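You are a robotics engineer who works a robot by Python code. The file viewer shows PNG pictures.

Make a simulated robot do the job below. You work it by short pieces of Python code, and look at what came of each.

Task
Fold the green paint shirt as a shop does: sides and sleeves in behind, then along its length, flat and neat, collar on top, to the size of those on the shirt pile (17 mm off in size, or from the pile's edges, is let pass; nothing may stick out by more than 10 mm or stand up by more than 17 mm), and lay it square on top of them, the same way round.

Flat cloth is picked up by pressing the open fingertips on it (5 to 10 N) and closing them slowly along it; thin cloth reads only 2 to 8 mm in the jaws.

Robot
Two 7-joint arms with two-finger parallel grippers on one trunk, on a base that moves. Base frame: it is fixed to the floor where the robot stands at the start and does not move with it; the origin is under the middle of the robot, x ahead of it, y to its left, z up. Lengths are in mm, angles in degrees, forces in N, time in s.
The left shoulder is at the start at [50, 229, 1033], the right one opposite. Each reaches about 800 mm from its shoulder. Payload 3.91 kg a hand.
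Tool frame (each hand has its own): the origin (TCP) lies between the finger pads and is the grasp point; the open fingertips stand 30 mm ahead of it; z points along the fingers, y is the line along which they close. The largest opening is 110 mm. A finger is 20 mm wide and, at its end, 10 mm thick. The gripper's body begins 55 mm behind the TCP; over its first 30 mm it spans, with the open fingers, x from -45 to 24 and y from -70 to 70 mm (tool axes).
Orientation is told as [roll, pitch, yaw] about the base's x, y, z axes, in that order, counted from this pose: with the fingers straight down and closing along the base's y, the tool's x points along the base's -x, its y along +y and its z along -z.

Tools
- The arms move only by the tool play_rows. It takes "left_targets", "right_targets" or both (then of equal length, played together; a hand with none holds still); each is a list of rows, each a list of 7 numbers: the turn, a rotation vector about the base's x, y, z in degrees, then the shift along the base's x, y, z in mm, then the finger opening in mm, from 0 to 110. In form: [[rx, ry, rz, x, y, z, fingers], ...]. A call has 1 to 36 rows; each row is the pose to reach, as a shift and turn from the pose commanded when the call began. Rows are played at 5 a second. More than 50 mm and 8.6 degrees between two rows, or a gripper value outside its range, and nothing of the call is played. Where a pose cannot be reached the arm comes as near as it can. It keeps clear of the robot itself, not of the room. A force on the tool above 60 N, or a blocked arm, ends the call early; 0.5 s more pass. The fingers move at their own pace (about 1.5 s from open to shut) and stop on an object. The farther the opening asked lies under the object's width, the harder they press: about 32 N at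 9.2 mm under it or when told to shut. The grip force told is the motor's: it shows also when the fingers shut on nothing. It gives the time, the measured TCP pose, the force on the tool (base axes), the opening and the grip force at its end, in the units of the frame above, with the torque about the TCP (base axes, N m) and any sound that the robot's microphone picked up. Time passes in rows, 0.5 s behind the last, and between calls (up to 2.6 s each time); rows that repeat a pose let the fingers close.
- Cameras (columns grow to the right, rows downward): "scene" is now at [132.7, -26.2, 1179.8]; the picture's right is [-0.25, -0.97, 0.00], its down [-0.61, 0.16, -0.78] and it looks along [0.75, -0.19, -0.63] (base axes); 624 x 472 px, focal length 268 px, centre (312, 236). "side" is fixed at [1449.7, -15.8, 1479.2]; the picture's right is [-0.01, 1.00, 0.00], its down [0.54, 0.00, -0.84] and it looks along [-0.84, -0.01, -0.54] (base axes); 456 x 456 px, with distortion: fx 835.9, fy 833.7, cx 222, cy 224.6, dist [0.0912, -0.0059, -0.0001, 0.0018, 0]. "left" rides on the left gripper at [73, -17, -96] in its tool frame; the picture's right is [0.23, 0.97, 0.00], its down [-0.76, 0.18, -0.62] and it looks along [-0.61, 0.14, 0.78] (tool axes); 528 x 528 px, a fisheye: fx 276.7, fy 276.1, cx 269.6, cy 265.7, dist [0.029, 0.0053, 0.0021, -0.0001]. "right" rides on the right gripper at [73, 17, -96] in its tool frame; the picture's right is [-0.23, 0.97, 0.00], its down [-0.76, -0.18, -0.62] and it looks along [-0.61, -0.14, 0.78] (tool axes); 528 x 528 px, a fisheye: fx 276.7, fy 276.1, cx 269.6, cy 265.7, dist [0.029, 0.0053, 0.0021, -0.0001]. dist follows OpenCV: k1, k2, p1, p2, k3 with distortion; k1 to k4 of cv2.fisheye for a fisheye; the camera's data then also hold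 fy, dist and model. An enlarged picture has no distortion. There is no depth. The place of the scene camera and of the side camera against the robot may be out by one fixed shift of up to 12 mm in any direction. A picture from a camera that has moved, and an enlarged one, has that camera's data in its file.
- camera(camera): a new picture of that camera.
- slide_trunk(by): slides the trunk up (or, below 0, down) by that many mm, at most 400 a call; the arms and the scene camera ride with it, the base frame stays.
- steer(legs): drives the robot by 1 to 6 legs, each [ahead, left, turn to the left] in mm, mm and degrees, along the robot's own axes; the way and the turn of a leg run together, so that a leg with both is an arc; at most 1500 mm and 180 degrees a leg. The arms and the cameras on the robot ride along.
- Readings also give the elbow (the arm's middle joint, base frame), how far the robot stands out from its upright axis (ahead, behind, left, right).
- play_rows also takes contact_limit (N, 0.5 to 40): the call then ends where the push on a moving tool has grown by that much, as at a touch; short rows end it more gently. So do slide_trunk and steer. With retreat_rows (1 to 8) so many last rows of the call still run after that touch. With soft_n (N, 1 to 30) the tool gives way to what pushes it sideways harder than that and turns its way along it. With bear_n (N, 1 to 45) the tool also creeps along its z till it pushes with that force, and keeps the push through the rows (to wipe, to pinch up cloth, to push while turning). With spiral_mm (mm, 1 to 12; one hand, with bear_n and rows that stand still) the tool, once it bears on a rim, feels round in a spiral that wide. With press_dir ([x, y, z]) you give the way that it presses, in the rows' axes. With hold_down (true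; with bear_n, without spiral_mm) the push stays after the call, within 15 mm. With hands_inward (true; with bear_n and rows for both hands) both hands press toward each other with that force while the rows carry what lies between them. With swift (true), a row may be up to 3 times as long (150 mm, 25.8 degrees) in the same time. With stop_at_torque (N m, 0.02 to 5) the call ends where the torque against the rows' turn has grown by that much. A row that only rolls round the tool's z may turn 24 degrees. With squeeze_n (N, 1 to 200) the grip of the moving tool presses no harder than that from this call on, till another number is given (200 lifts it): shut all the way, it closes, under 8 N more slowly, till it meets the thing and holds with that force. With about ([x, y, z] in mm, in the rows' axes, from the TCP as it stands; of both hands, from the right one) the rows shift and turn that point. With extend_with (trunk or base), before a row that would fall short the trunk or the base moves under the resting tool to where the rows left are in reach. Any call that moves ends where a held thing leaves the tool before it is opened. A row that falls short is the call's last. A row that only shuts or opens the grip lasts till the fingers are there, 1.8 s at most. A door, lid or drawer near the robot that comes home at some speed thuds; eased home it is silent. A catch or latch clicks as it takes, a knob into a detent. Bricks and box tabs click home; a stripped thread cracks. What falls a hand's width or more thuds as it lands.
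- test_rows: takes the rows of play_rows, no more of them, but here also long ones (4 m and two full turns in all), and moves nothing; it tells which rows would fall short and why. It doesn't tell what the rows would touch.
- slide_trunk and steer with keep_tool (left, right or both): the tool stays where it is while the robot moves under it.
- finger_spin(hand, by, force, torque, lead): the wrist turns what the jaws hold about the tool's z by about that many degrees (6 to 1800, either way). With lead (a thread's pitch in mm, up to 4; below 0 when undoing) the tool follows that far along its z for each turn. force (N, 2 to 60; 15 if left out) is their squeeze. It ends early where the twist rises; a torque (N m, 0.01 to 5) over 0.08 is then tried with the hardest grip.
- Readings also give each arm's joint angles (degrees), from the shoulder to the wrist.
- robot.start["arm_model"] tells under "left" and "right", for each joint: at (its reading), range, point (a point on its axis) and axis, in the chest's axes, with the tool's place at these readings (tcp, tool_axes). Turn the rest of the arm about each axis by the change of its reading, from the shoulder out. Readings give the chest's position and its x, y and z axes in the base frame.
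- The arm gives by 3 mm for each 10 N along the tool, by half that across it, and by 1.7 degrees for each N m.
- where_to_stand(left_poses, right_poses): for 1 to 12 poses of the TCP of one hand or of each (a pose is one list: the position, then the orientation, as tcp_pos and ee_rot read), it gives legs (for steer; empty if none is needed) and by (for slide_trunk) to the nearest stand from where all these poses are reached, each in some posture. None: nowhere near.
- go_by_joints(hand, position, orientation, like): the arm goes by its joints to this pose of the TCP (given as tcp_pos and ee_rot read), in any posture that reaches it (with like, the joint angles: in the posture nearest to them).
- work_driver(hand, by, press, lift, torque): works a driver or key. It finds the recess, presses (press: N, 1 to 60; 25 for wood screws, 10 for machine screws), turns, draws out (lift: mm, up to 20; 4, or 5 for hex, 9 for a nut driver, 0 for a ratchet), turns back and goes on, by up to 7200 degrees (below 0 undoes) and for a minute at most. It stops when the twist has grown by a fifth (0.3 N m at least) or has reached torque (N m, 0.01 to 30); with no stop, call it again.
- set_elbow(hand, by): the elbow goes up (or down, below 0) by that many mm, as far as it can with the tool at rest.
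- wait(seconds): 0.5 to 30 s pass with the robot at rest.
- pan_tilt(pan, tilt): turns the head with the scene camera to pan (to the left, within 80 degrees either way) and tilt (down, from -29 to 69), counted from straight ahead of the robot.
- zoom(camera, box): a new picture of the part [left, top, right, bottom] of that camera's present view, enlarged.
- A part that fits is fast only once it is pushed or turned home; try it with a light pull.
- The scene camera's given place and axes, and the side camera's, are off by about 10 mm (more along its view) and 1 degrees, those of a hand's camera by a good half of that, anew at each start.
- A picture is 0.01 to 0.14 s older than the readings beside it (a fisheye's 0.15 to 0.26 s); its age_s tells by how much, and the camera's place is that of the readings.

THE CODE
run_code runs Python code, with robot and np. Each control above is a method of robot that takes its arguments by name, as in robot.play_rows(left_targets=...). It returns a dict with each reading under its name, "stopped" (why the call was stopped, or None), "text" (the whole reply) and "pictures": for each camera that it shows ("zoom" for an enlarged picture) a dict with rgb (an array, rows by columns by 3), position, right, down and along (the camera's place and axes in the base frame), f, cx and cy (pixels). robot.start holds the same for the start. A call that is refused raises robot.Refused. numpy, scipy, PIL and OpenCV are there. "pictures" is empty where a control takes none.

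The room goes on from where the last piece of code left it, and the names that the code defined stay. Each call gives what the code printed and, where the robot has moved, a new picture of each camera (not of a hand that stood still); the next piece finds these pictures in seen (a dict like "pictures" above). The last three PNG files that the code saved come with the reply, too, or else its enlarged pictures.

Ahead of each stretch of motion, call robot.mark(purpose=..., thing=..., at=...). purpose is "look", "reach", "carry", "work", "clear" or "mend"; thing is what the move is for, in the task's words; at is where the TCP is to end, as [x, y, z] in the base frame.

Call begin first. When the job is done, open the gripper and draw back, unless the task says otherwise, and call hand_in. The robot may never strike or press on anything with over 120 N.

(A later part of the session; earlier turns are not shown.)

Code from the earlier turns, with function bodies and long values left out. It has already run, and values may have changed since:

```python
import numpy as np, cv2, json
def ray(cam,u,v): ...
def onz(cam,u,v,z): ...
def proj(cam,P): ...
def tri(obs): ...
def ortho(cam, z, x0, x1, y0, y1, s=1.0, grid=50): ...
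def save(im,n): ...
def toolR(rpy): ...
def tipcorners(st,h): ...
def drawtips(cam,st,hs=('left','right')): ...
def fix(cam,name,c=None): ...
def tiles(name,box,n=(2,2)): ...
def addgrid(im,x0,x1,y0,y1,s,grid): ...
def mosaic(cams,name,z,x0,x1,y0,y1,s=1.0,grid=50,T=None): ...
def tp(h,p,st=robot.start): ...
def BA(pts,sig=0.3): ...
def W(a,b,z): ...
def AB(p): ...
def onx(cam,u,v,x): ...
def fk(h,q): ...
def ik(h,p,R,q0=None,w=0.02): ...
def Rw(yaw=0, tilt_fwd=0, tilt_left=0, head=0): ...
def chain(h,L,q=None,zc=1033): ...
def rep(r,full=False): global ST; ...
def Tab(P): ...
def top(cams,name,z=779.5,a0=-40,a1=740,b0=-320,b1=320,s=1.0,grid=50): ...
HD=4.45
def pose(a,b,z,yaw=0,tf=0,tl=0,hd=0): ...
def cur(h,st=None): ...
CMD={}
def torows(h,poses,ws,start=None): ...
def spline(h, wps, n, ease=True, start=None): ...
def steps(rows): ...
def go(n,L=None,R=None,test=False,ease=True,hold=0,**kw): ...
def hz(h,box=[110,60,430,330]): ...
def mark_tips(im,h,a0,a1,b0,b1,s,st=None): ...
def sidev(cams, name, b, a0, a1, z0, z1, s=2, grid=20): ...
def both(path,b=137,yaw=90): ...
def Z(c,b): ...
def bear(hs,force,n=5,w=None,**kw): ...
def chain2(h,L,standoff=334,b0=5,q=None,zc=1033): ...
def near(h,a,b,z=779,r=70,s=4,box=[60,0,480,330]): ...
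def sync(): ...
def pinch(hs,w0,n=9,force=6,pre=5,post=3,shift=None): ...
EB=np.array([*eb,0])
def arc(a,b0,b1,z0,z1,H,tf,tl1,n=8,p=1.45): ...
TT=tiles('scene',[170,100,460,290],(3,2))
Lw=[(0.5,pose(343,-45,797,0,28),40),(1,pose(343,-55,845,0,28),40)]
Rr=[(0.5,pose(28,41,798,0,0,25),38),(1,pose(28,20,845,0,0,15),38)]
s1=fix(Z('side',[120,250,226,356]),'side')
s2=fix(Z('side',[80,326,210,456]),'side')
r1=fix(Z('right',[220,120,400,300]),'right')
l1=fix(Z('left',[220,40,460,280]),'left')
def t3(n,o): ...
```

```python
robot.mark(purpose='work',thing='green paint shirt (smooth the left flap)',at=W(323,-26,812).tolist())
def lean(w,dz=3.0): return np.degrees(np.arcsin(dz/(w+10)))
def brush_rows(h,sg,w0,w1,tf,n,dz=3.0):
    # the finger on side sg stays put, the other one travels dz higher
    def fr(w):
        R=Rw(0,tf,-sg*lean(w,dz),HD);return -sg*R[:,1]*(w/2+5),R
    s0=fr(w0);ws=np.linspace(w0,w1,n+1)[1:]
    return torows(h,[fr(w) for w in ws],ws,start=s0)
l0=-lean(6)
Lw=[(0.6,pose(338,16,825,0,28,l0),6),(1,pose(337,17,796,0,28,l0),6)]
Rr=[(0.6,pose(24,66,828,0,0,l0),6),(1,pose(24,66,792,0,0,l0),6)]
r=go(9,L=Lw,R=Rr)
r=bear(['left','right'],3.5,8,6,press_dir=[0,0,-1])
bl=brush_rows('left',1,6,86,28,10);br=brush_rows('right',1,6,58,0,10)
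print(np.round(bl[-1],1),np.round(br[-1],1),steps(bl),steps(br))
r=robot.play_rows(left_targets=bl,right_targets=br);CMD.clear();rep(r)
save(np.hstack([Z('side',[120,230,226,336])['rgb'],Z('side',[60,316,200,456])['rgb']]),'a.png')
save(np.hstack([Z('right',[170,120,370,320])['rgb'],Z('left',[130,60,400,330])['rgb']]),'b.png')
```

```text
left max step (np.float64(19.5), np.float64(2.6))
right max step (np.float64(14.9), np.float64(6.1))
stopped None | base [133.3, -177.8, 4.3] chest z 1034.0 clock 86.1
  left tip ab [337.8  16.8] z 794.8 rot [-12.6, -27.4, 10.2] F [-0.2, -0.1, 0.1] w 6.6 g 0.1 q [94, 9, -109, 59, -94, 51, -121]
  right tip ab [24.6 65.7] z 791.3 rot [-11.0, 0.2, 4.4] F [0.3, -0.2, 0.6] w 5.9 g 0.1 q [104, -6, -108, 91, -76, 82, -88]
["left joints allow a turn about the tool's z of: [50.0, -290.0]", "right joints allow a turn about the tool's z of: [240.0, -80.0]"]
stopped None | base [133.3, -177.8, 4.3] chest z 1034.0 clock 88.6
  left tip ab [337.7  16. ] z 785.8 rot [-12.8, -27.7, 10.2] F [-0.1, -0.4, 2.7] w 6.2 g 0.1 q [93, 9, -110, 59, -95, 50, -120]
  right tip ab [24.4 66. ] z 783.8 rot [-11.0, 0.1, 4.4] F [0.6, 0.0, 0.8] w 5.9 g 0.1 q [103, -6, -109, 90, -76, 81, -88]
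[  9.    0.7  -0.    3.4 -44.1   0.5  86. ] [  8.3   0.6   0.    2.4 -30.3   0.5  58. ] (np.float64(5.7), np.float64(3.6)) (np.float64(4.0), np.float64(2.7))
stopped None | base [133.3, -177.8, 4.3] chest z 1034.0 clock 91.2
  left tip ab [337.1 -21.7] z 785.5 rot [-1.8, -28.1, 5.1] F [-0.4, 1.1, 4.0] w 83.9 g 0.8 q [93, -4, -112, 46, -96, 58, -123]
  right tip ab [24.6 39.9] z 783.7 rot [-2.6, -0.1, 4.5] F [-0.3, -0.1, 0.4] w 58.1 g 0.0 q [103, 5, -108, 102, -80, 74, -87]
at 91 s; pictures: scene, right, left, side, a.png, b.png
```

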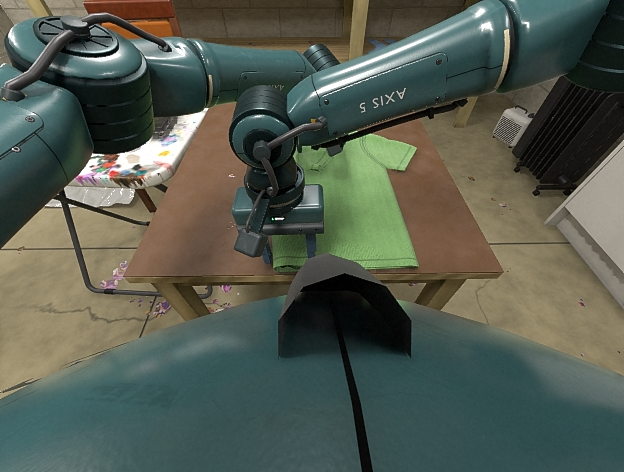

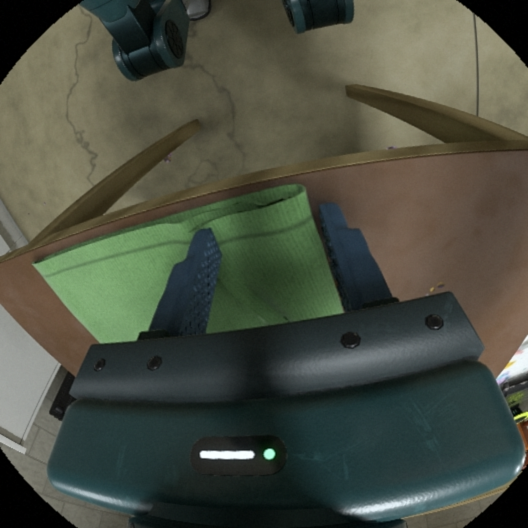

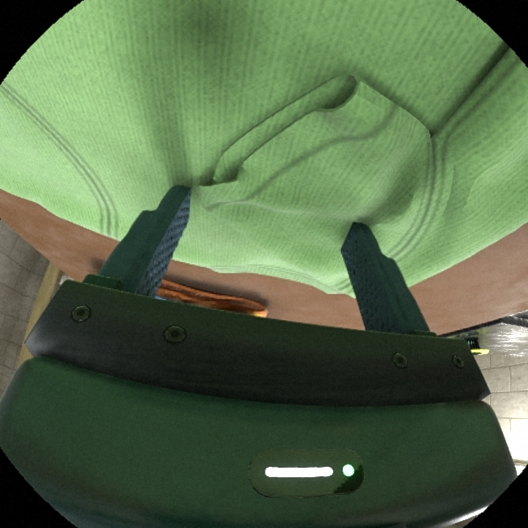

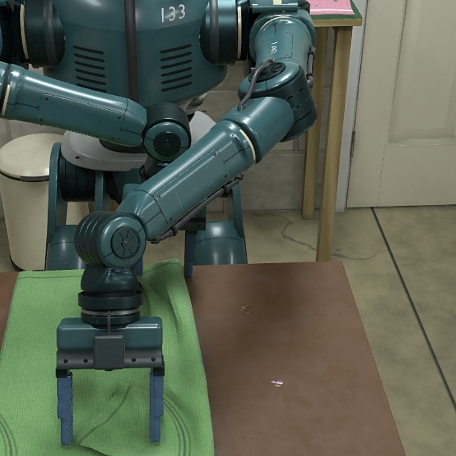

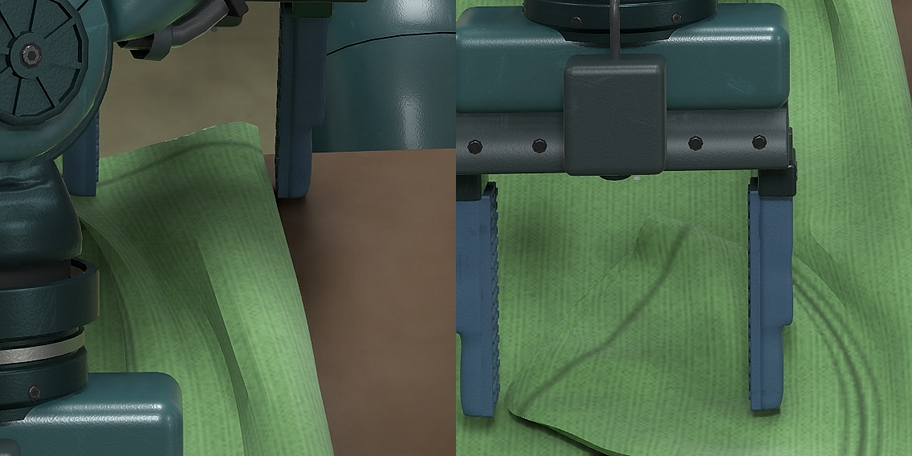

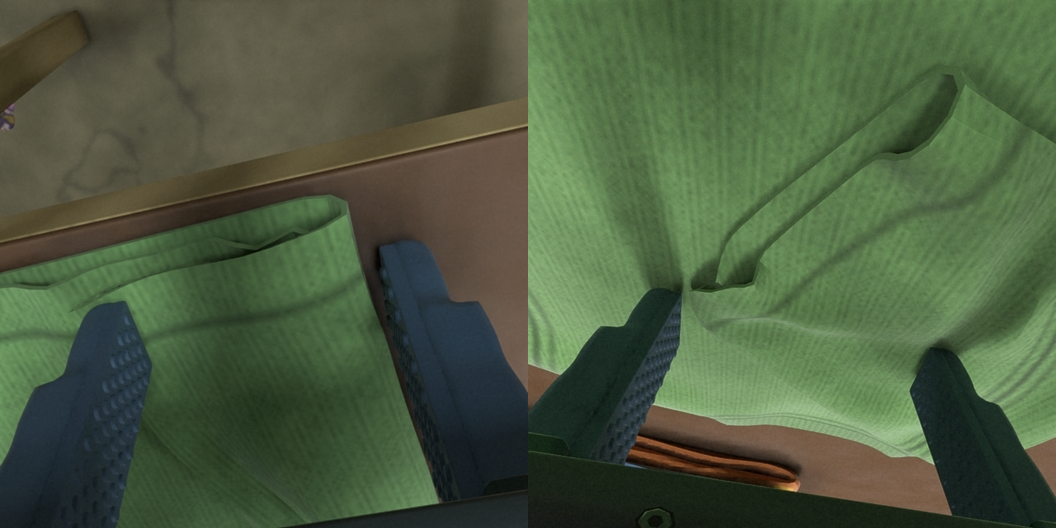

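```python
save(np.hstack([top([Z('side',[100,245,240,456])],'side',782,-10,350,-40,130,2.6,20),mark_tips(top([Z('right',[20,150,400,340])],'right',781,-10,150,-180,130,2.6*2.25,20),'right',-10,150,-180,130,2.6*2.25)[:936,:1200]]),'a.png')
TT=tiles('scene',[240,110,430,280],(2,2));save(top(TT,'scene',781,-20,480,-280,130,s=2,grid=20),'b.png')
```

```text
Traceback (most recent call last):
  File "code40", line 2, in <module>
    save(np.hstack([top([Z('side',[100,245,240,456])],'side',782,-10,350,-40,130,2.6,20),mark_tips(top([Z('right',[20,150,400,340])],'right',781,-10,150,-180,130,2.6*2.25,20),'right',-10,150,-180,130,2.6*2.25)[:936,:1200]]),'a.png')
         ~~~~~~~~~^^^^^^^^^^^^^^^^^^^^^^^^^^^^^^^^^^^^^^^^^^^^^^^^^^^^^^^^^^^^^^^^^^^^^^^^^^^^^^^^^^^^^^^^^^^^^^^^^^^^^^^^^^^^^^^^^^^^^^^^^^^^^^^^^^^^^^^^^^^^^^^^^^^^^^^^^^^^^^^^^^^^^^^^^^^^^^^^^^^^^^^^^^^^^^^^^^^^^^^^^^^^^
ValueError: all the input array dimensions except for the concatenation axis must match exactly, but along dimension 0, the array at index 0 has size 937 and the array at index 1 has size 936
at 91 s; pictures: 259_zoom.png, 260_zoom.png
```

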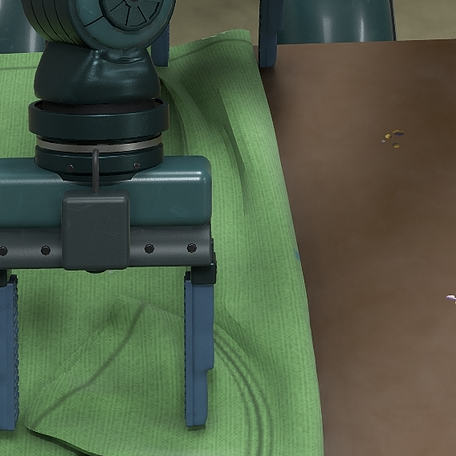

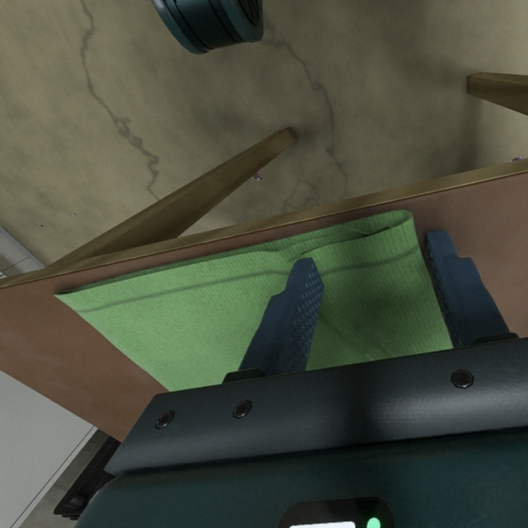

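```python
def hcat(L):
    H_=max(i.shape[0] for i in L);return np.hstack([np.pad(i,((0,H_-i.shape[0]),(0,0),(0,0))) for i in L])
save(hcat([top([Z('side',[100,245,240,456])],'side',782,-10,350,-40,130,2.6,20),mark_tips(top([Z('right',[20,150,400,340])],'right',781,-10,150,-180,130,3.5,20),'right',-10,150,-180,130,3.5)]),'a.png')
TT=tiles('scene',[240,110,430,280],(2,2));save(top(TT,'scene',781,-20,480,-280,130,s=2,grid=20),'b.png')
save(Z('right',[170,150,350,330])['rgb'],'c.png')
```

```text
at 91 s; pictures: a.png, b.png, c.png
```

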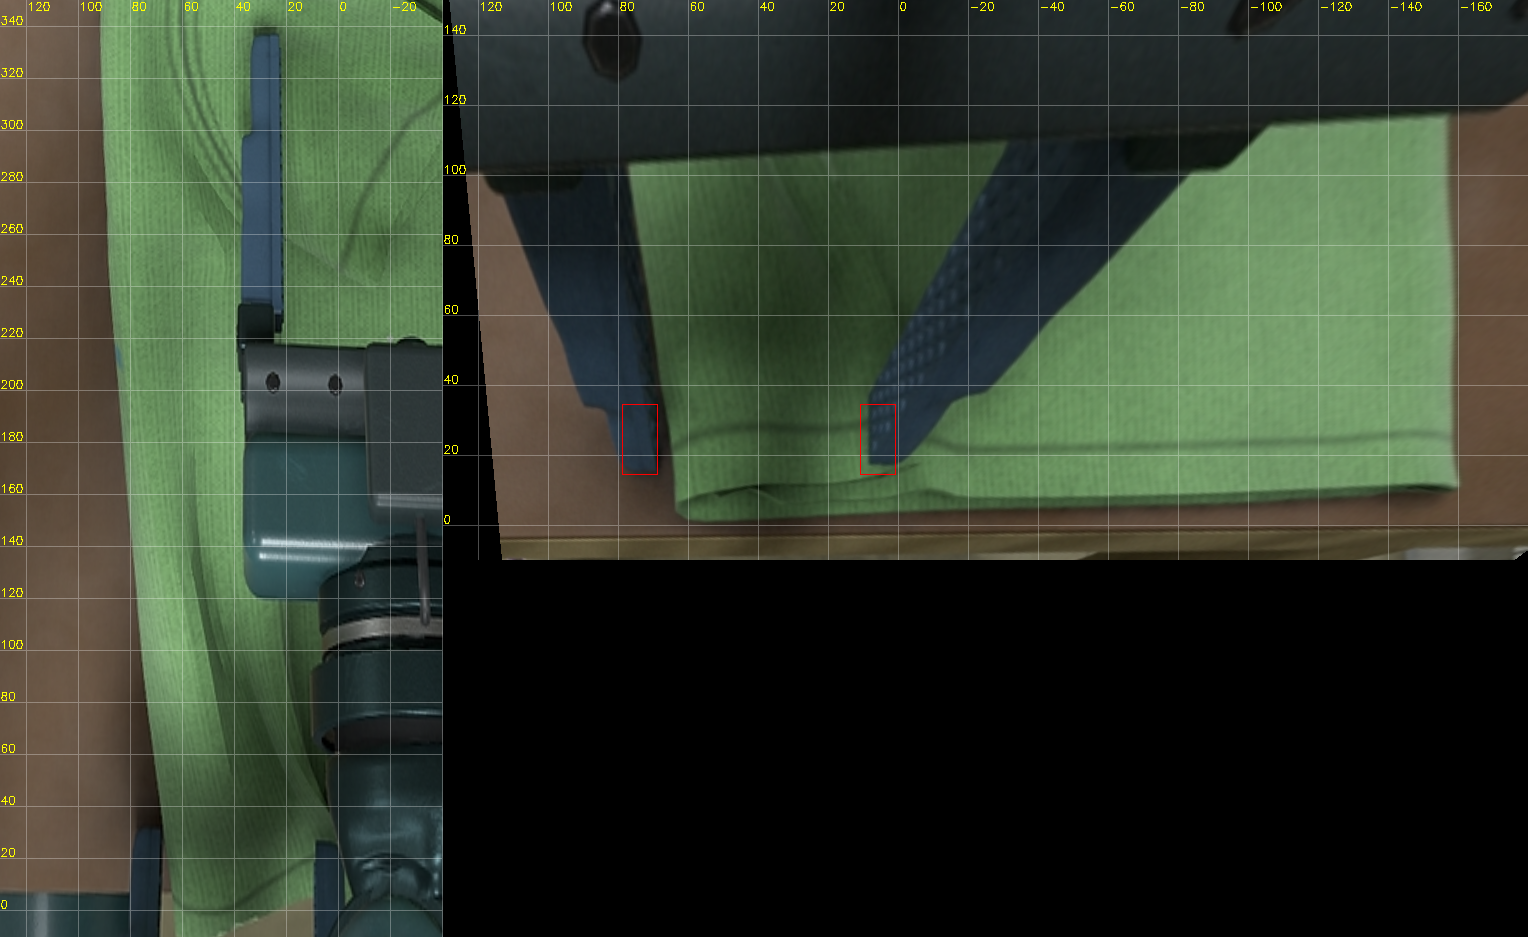

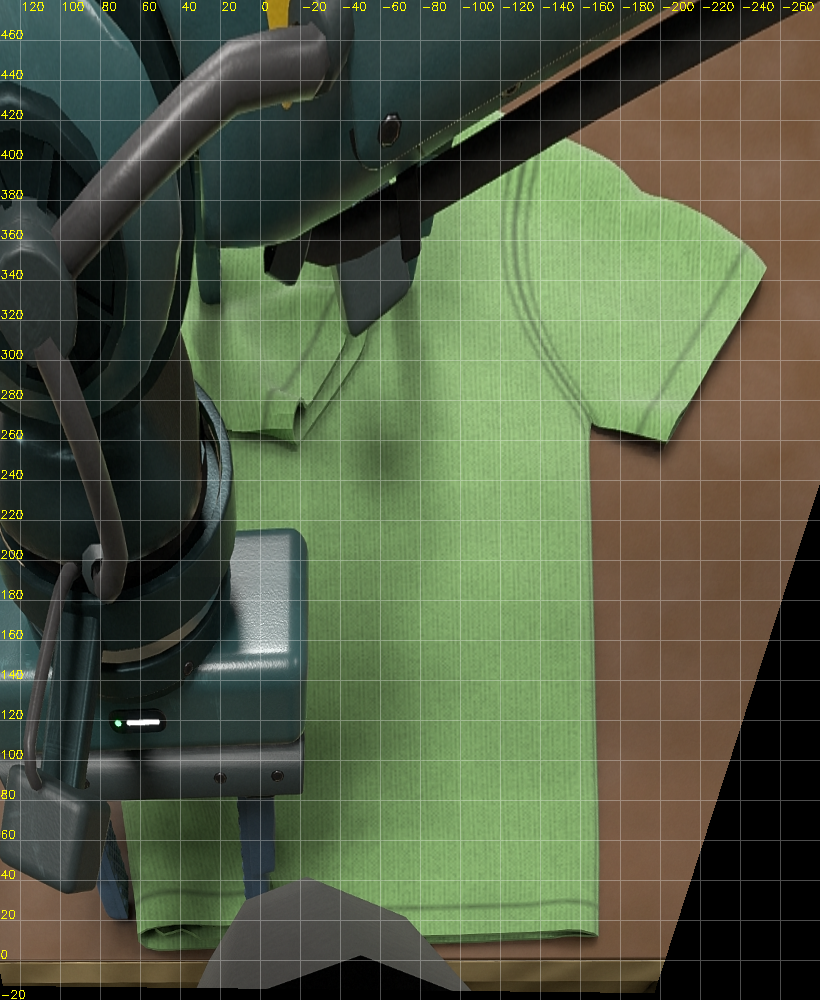

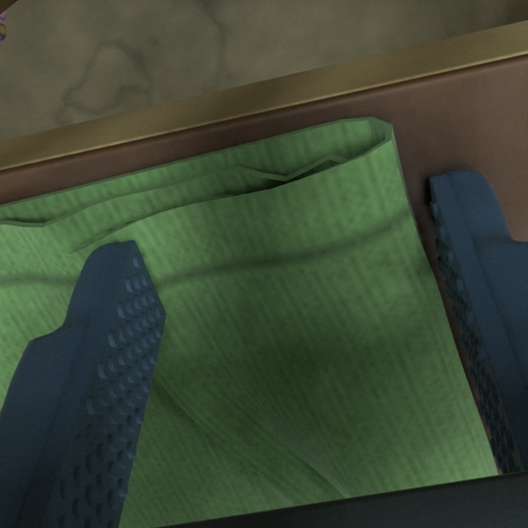

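```python
robot.mark(purpose='mend',thing='green paint shirt (set the left fold at the hem back to its line)',at=W(28,50,812).tolist())
Lw=[(0.2,pose(335,-20,822,0,28),80),(0.55,pose(190,35,850,0,14),40),(0.86,pose(36,22,822,0,0),6),(1,pose(28,20,793,0,0),6)]
Rr=[(0.18,pose(25,36,815,0,0),56),(0.6,pose(28,-122,818,0,0),20),(1,pose(28,-130,787,0,0),20)]
go(19,L=Lw,R=Rr,test=True)
r=go(19,L=Lw,R=Rr)
save(hcat([mark_tips(top([Z('left',[60,100,460,330])],'left',783,-10,130,-80,110,4,20),'left',-10,130,-80,110,4),Z('left',[180,110,400,330])['rgb']]),'a.png')
save(top([Z('side',[0,245,240,456])],'side',781,-10,350,-190,130,2.6,20),'b.png')
```

```text
left max step (np.float64(39.0), np.float64(3.0))
right max step (np.float64(35.0), np.float64(0.7))
every row is in reach
left max step (np.float64(39.0), np.float64(3.0))
right max step (np.float64(35.0), np.float64(0.7))
stopped None | base [133.3, -177.8, 4.3] chest z 1034.0 clock 96.0
  left tip ab [28.7 18.9] z 791.5 rot [-0.2, 0.1, 4.8] F [0.1, 0.1, 0.6] w 5.9 g 0.0 q [104, 18, -108, 111, -82, 72, -89]
  right tip ab [  28.  -129.9] z 786.3 rot [-0.1, 0.0, 4.5] F [-0.1, 0.0, 0.3] w 20.7 g 0.0 q [105, 39, -113, 122, -86, 73, -100]
["left joints allow a turn about the tool's z of: [80.0, -290.0]", "right joints allow a turn about the tool's z of: [270.0, -70.0]"]
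at 96 s; pictures: scene, right, left, side, a.png, b.png
```

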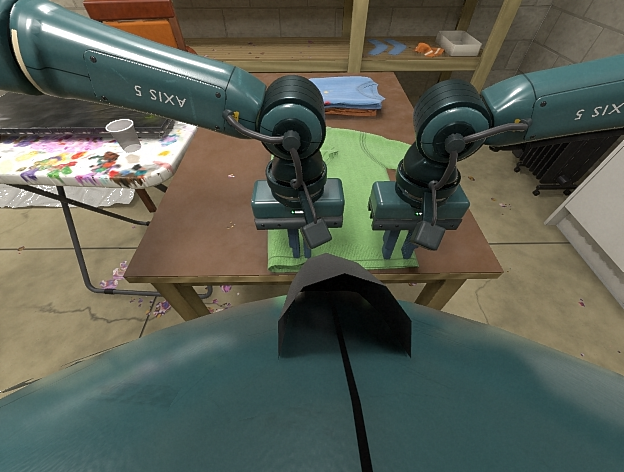

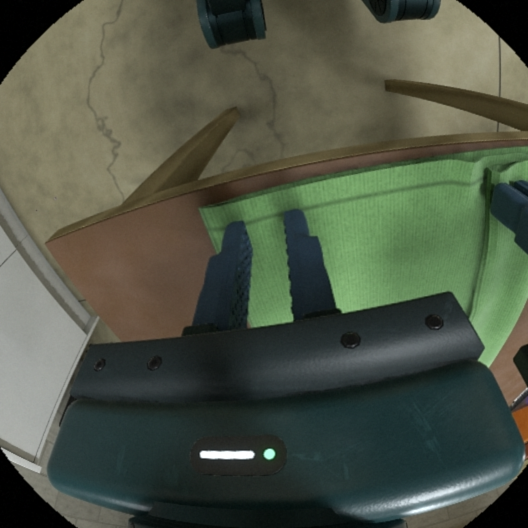

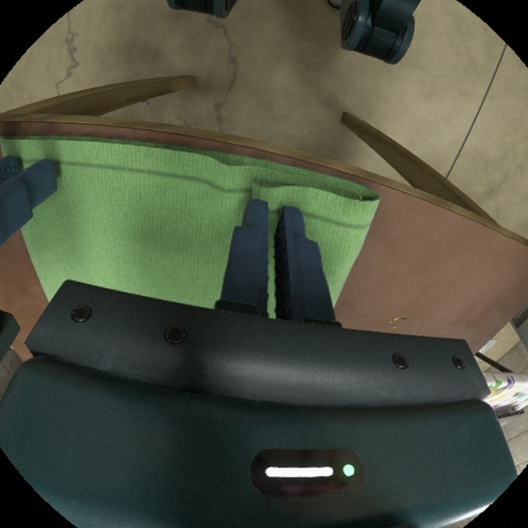

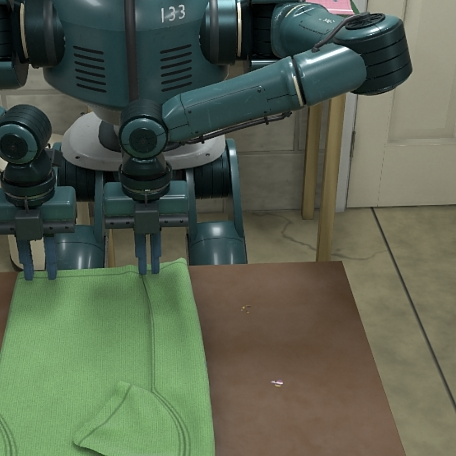

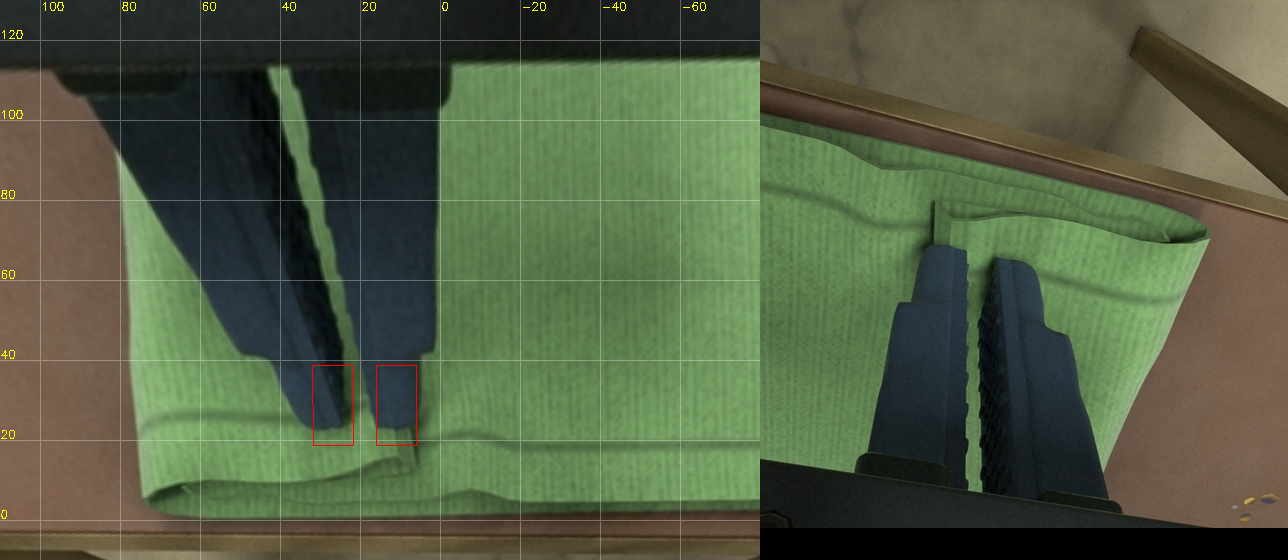

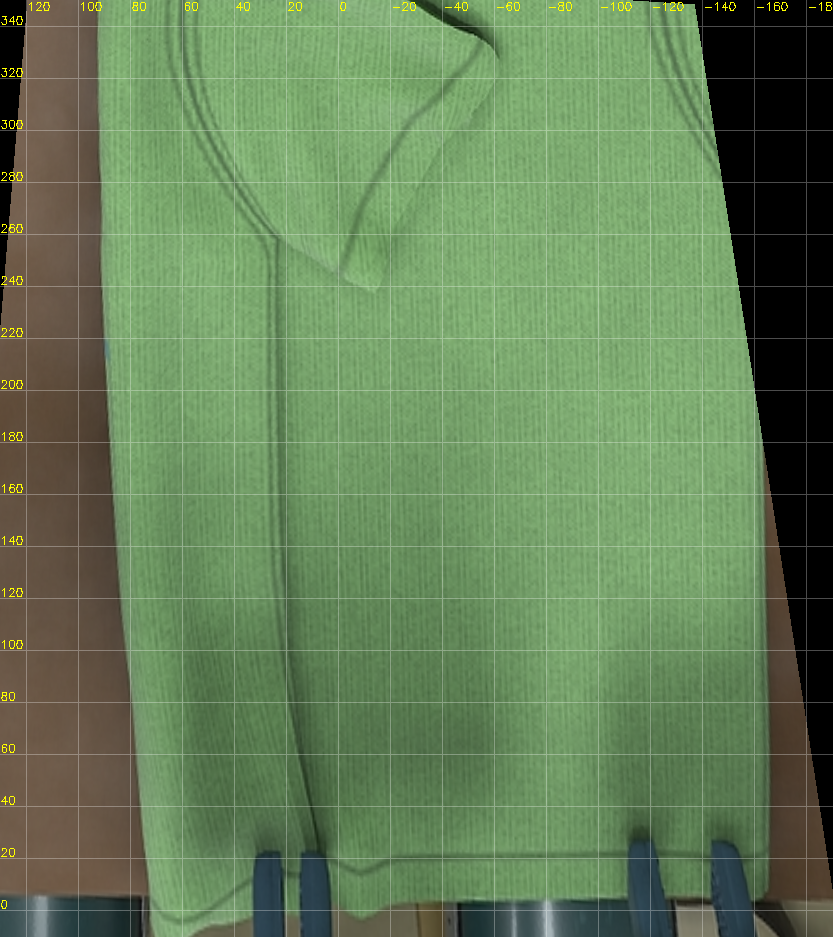

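```python
u=np.concatenate([np.zeros(9),(1-np.cos(np.pi*np.arange(1,8)/7))/2])
rl=[[0,0,0,*(EB*21*k).tolist(),6] for k in u];rr=[[0,0,0,0,0,0,20]]*len(u)
r=robot.play_rows(left_targets=rl,right_targets=rr,bear_n=4,press_dir=[0,0,-1]);CMD.clear();rep(r)
save(hcat([mark_tips(top([Z('left',[60,100,460,330])],'left',783,-10,130,-80,110,4,20),'left',-10,130,-80,110,4),Z('left',[180,110,400,330])['rgb']]),'a.png')
save(top([Z('side',[0,245,240,456])],'side',781,-10,350,-190,130,2.6,20),'b.png')
```

```text
stopped None | base [133.3, -177.8, 4.3] chest z 1034.0 clock 99.8
  left tip ab [28.4 38.5] z 781.3 rot [-0.4, 0.0, 4.8] F [0.1, -2.6, 4.5] w 5.9 g 0.1 q [103, 21, -110, 114, -85, 72, -90]
  right tip ab [  27.6 -129.4] z 778.7 rot [0.0, -0.1, 4.6] F [0.0, 0.4, 3.4] w 19.5 g 0.5 q [104, 39, -113, 122, -88, 72, -100]
at 100 s; pictures: scene, right, left, side, a.png, b.png
```

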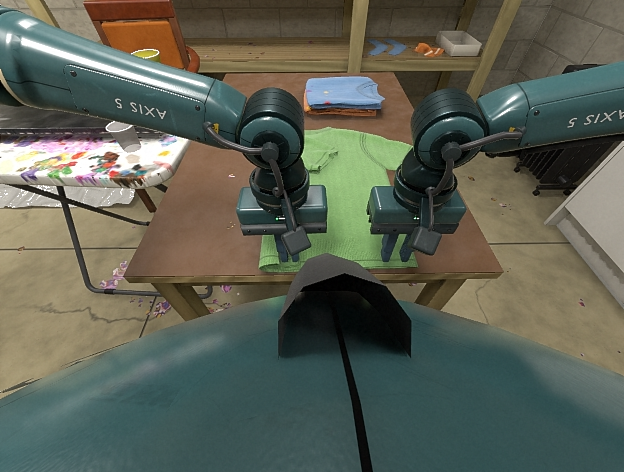

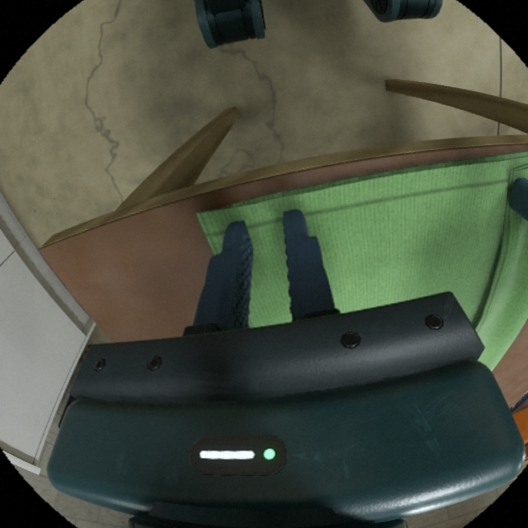

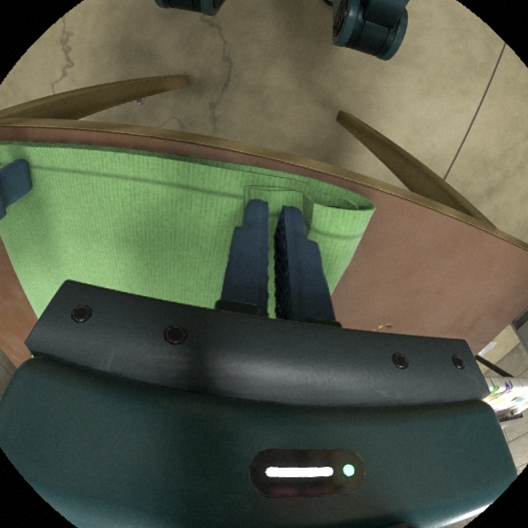

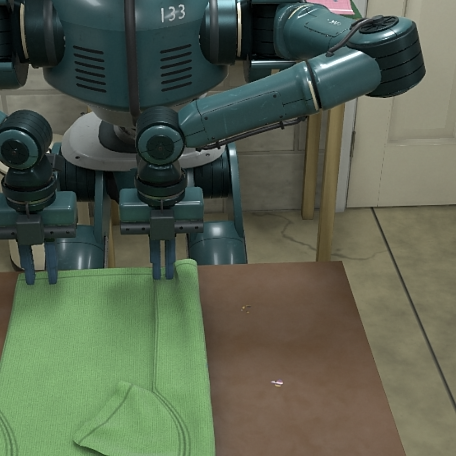

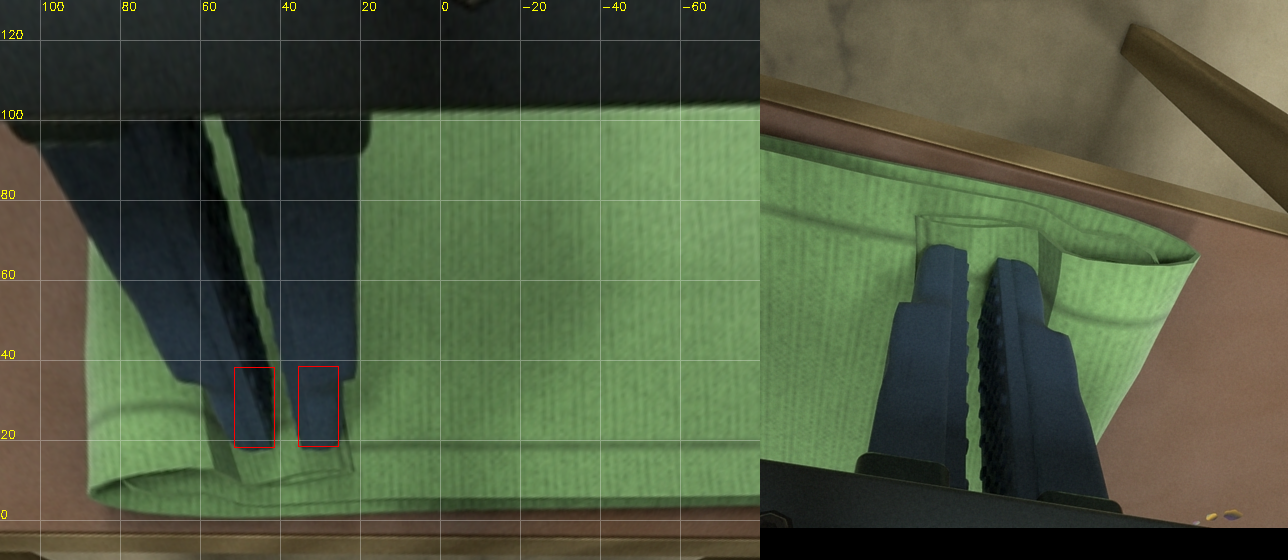

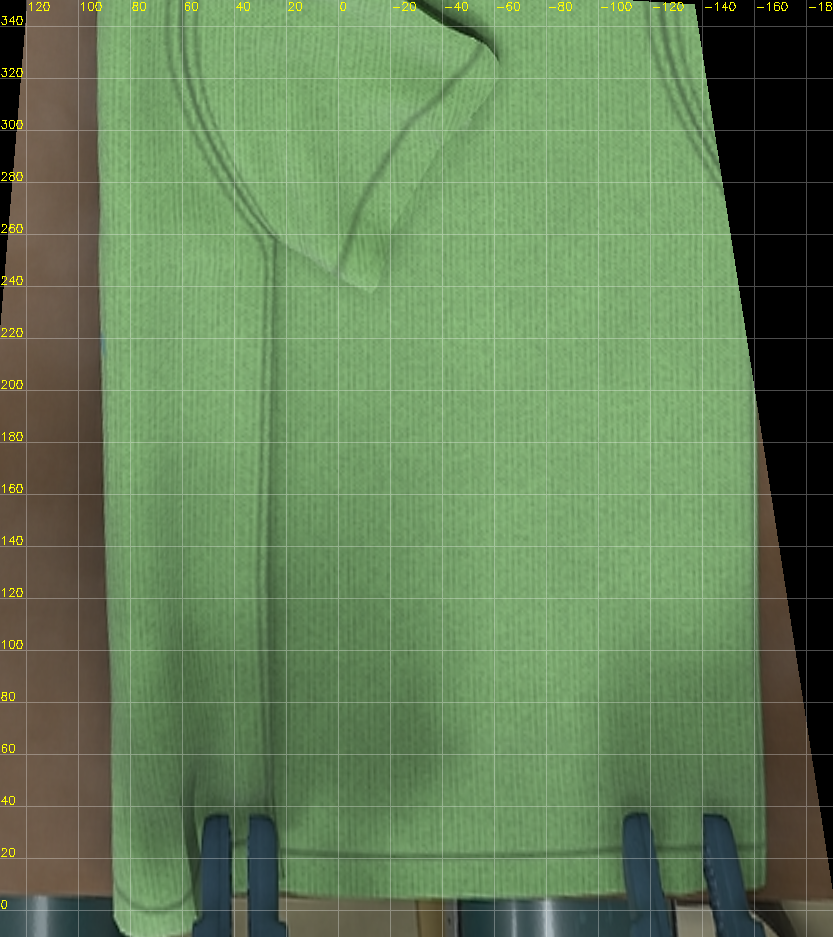

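```python
robot.mark(purpose='reach',thing='green paint shirt (right sleeve and side)',at=W(331,-225,810).tolist())
Rr=[(0.13,pose(32,-132,818,0,2),22),(0.5,pose(190,-195,850,0,16),28),(0.86,pose(335,-224,825,0,28),32),(1,pose(345,-225,798,0,28),32)]
Lw=[(0.16,pose(29,38,820,0,0),10),(0.3,pose(29,32,830,0,0),14),(0.86,pose(30,-138,820,0,0),27),(1,pose(30,-143,794,0,0),27)]
go(18,L=Lw,R=Rr,test=True)
r=go(18,L=Lw,R=Rr)
save(hcat([near('left',40,-143,779.5),near('right',320,-205,780,r=70)]),'a.png')
save(top([Z('side',[0,245,240,456])],'side',781,-10,350,-190,130,2.6,20),'b.png')
```

```text
left max step (np.float64(29.6), np.float64(0.2))
right max step (np.float64(39.6), np.float64(2.7))
every row is in reach
left max step (np.float64(29.6), np.float64(0.2))
right max step (np.float64(39.6), np.float64(2.7))
stopped None | base [133.3, -177.8, 4.3] chest z 1033.9 clock 104.4
  left tip ab [  29.8 -142.3] z 791.7 rot [0.0, 0.2, 4.4] F [-0.2, -0.2, 0.0] w 28.1 g 0.0 q [100, -12, -104, 81, -77, 76, -90]
  right tip ab [ 345.2 -226.2] z 796.9 rot [-0.1, -27.7, 4.3] F [0.1, 0.1, 0.3] w 31.6 g 0.1 q [96, 31, -109, 67, -98, 55, -139]
["left joints allow a turn about the tool's z of: [80.0, -250.0]", "right joints allow a turn about the tool's z of: [310.0, -30.0]"]
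at 104 s; pictures: scene, right, left, side, a.png, b.png
```

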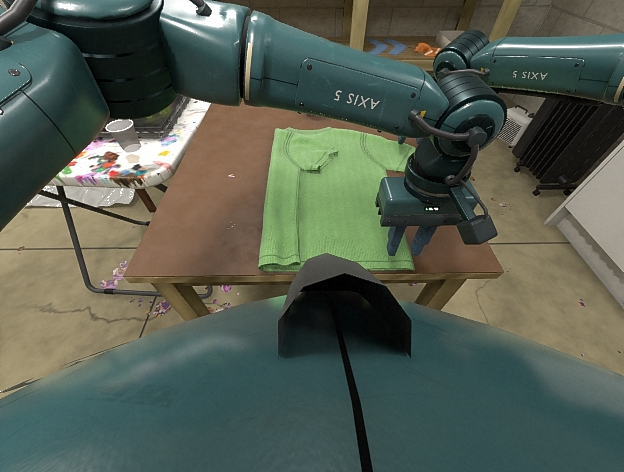

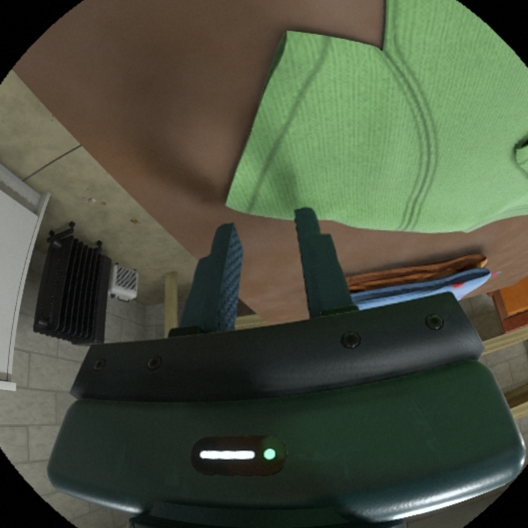

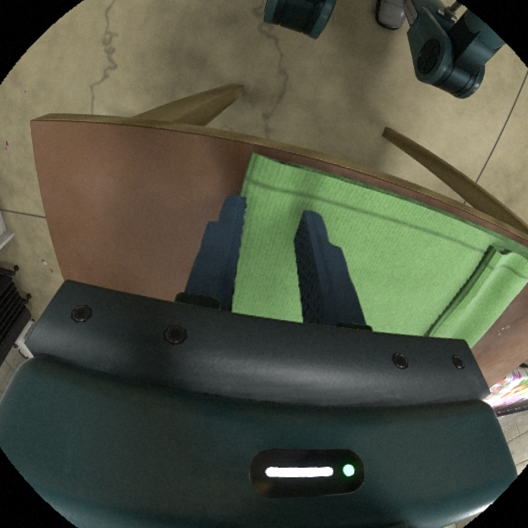

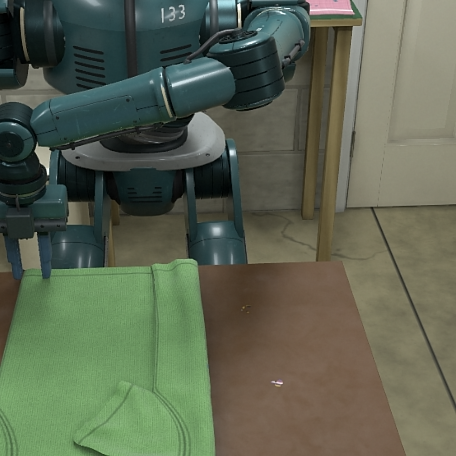

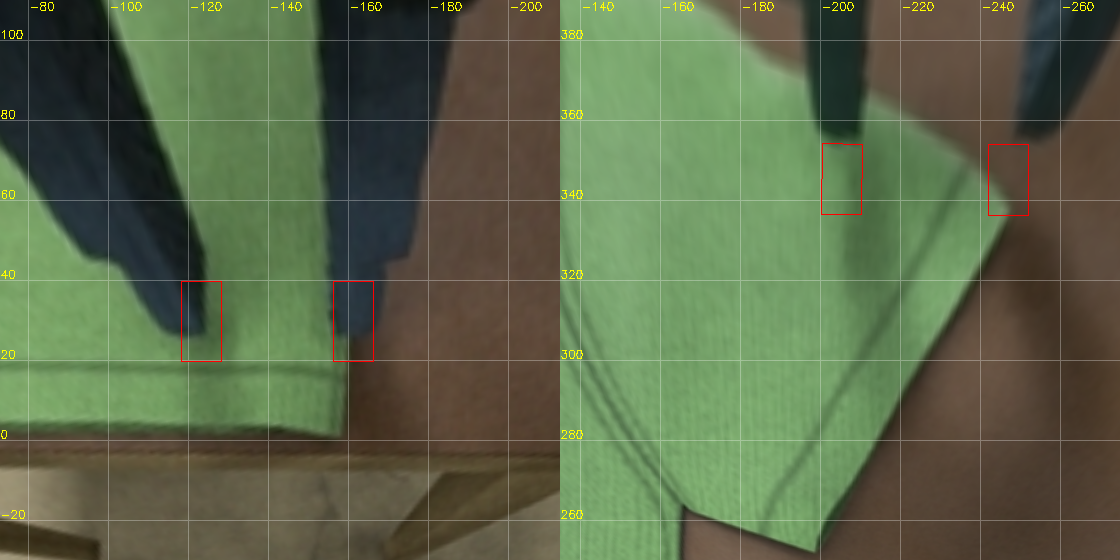

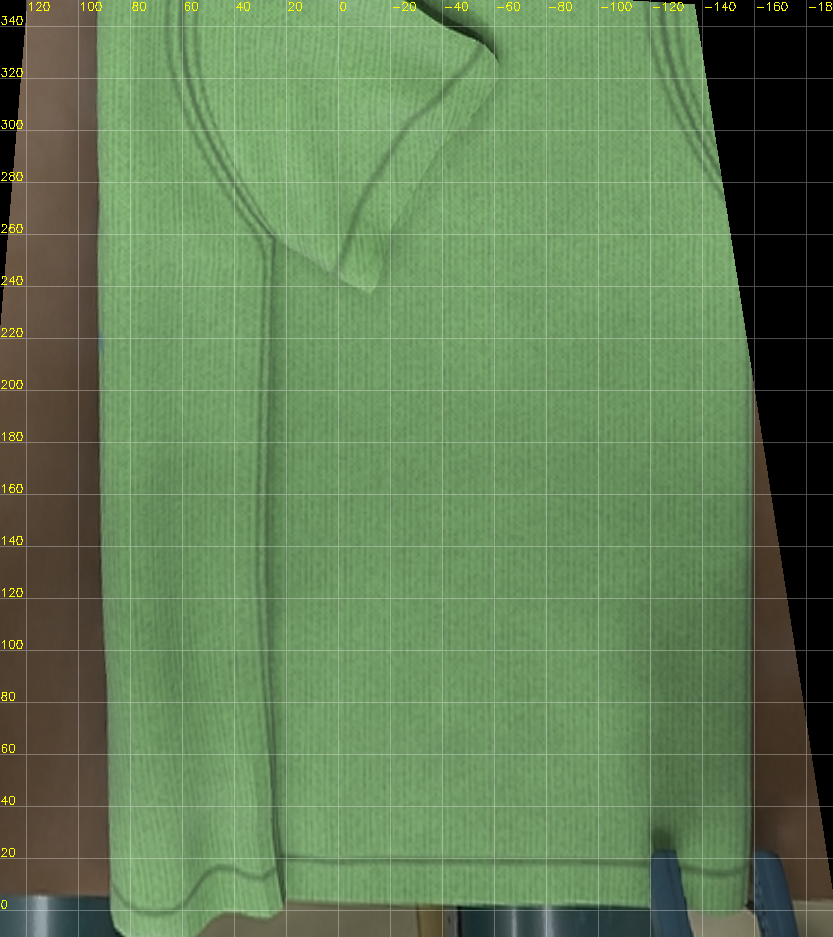

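```python
r=go(3,L=[(1,pose(27,-138.5,787,0,0),28)],R=[(1,pose(342,-218,788,0,28),32)],ease=False)
r=pinch(['left','right'],{'left':28,'right':32},shift={'left':11*EB,'right':13*EB})
save(np.hstack([Z('left',[150,80,390,320])['rgb'],Z('right',[150,100,390,340])['rgb']]),'a.png')
```

```text
left max step (np.float64(3.0), np.float64(0.0))
right max step (np.float64(4.2), np.float64(0.0))
stopped None | base [133.3, -177.8, 4.3] chest z 1034.6 clock 105.4
  left tip ab [  26.6 -137.2] z 785.6 rot [0.0, 0.2, 4.4] F [-0.1, 0.0, 0.2] w 28.1 g 0.0 q [100, -11, -105, 83, -78, 75, -89]
  right tip ab [ 342.3 -218.4] z 786.5 rot [0.0, -27.6, 4.3] F [-0.1, -0.1, -0.1] w 31.6 g 0.1 q [96, 30, -111, 68, -98, 54, -137]
["left joints allow a turn about the tool's z of: [80.0, -260.0]", "right joints allow a turn about the tool's z of: [310.0, -30.0]"]
stopped None | base [133.3, -177.8, 4.3] chest z 1034.5 clock 113.8
  left tip ab [  27.2 -127.5] z 778.9 rot [-0.2, 0.0, 4.3] F [0.0, -1.6, 6.0] w 2.3 g 32.1 q [99, -9, -106, 85, -79, 74, -89]
  right tip ab [ 342.5 -206. ] z 780.8 rot [0.1, -27.8, 4.0] F [-0.5, -0.4, 5.7] w 2.0 g 18.1 q [95, 29, -111, 67, -98, 53, -135]
at 114 s; pictures: scene, right, left, side, a.png
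```

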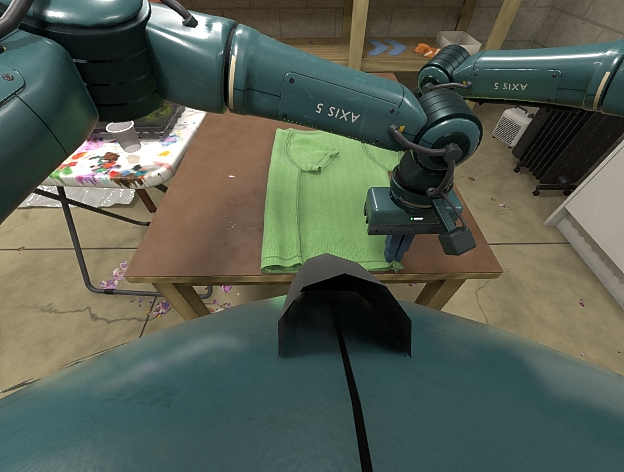

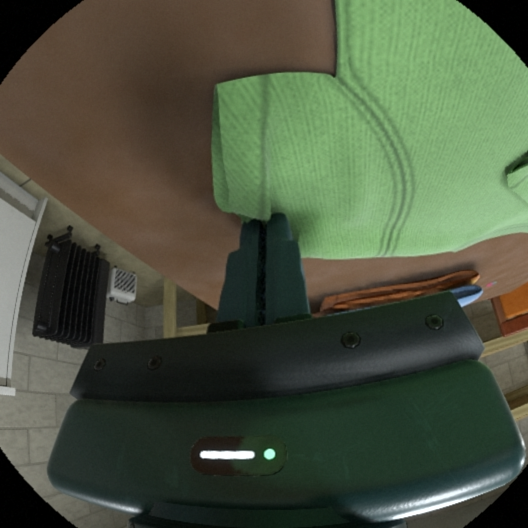

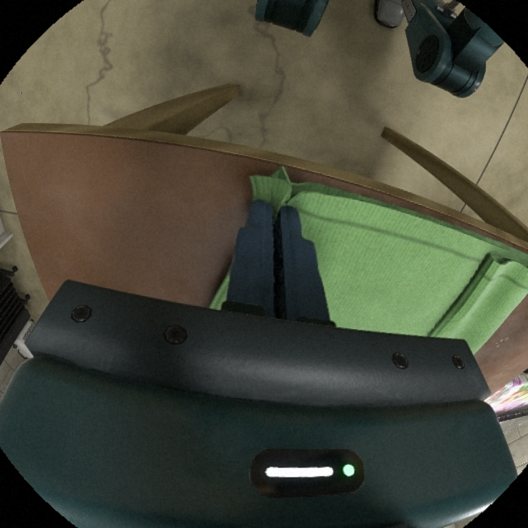

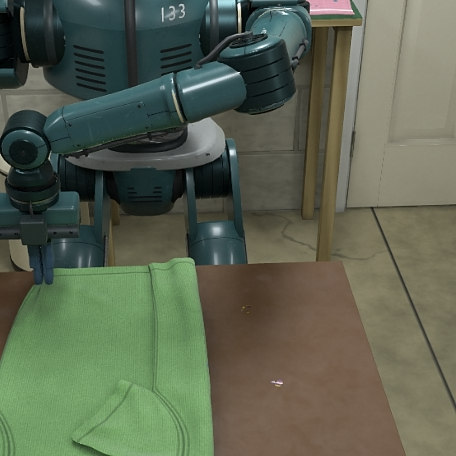

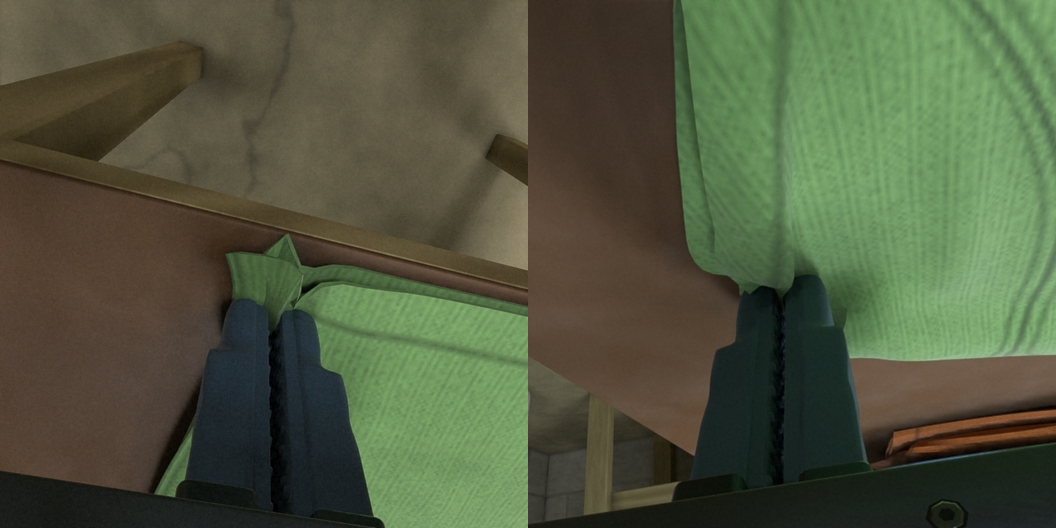

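```python
robot.mark(purpose='work',thing='green paint shirt (fold the right side in)',at=W(329,21,824).tolist())
Rr=arc(342.5,-206,21,784,798,104,28,0);Lw=arc(27,-127.5,-69,782,794,29,0,-25)
r=go(22,L=Lw,R=Rr)
save(Z('side',[0,210,250,456])['rgb'],'a.png')
save(hcat([Z('left',[150,80,450,340])['rgb'],Z('right',[0,0,430,330])['rgb']]),'b.png')
save(hcat([top([Z('side',[0,245,240,456])],'side',783,-10,350,-150,130,2.4,20),top(tiles('scene',[240,110,430,280],(2,2)),'scene',783,-20,480,-150,130,s=1.8,grid=20)]),'c.png')
```

```text
left max step (np.float64(6.4), np.float64(1.5))
right max step (np.float64(21.0), np.float64(0.1))
stopped None | base [133.3, -177.8, 4.3] chest z 1034.6 clock 118.7
  left tip ab [ 26.7 -67.9] z 791.4 rot [-24.8, 0.1, 4.6] F [0.0, 0.1, 0.2] w 2.3 g 32.7 q [95, 20, -103, 112, -91, 53, -88]
  right tip ab [341.9  21.1] z 794.3 rot [0.1, -27.9, 4.5] F [-0.4, 0.0, 0.4] w 2.0 g 17.2 q [92, -5, -108, 43, -98, 61, -126]
["left joints allow a turn about the tool's z of: [80.0, -260.0]", "right joints allow a turn about the tool's z of: [300.0, -40.0]"]
at 119 s; pictures: scene, right, left, side, a.png, b.png, c.png
```

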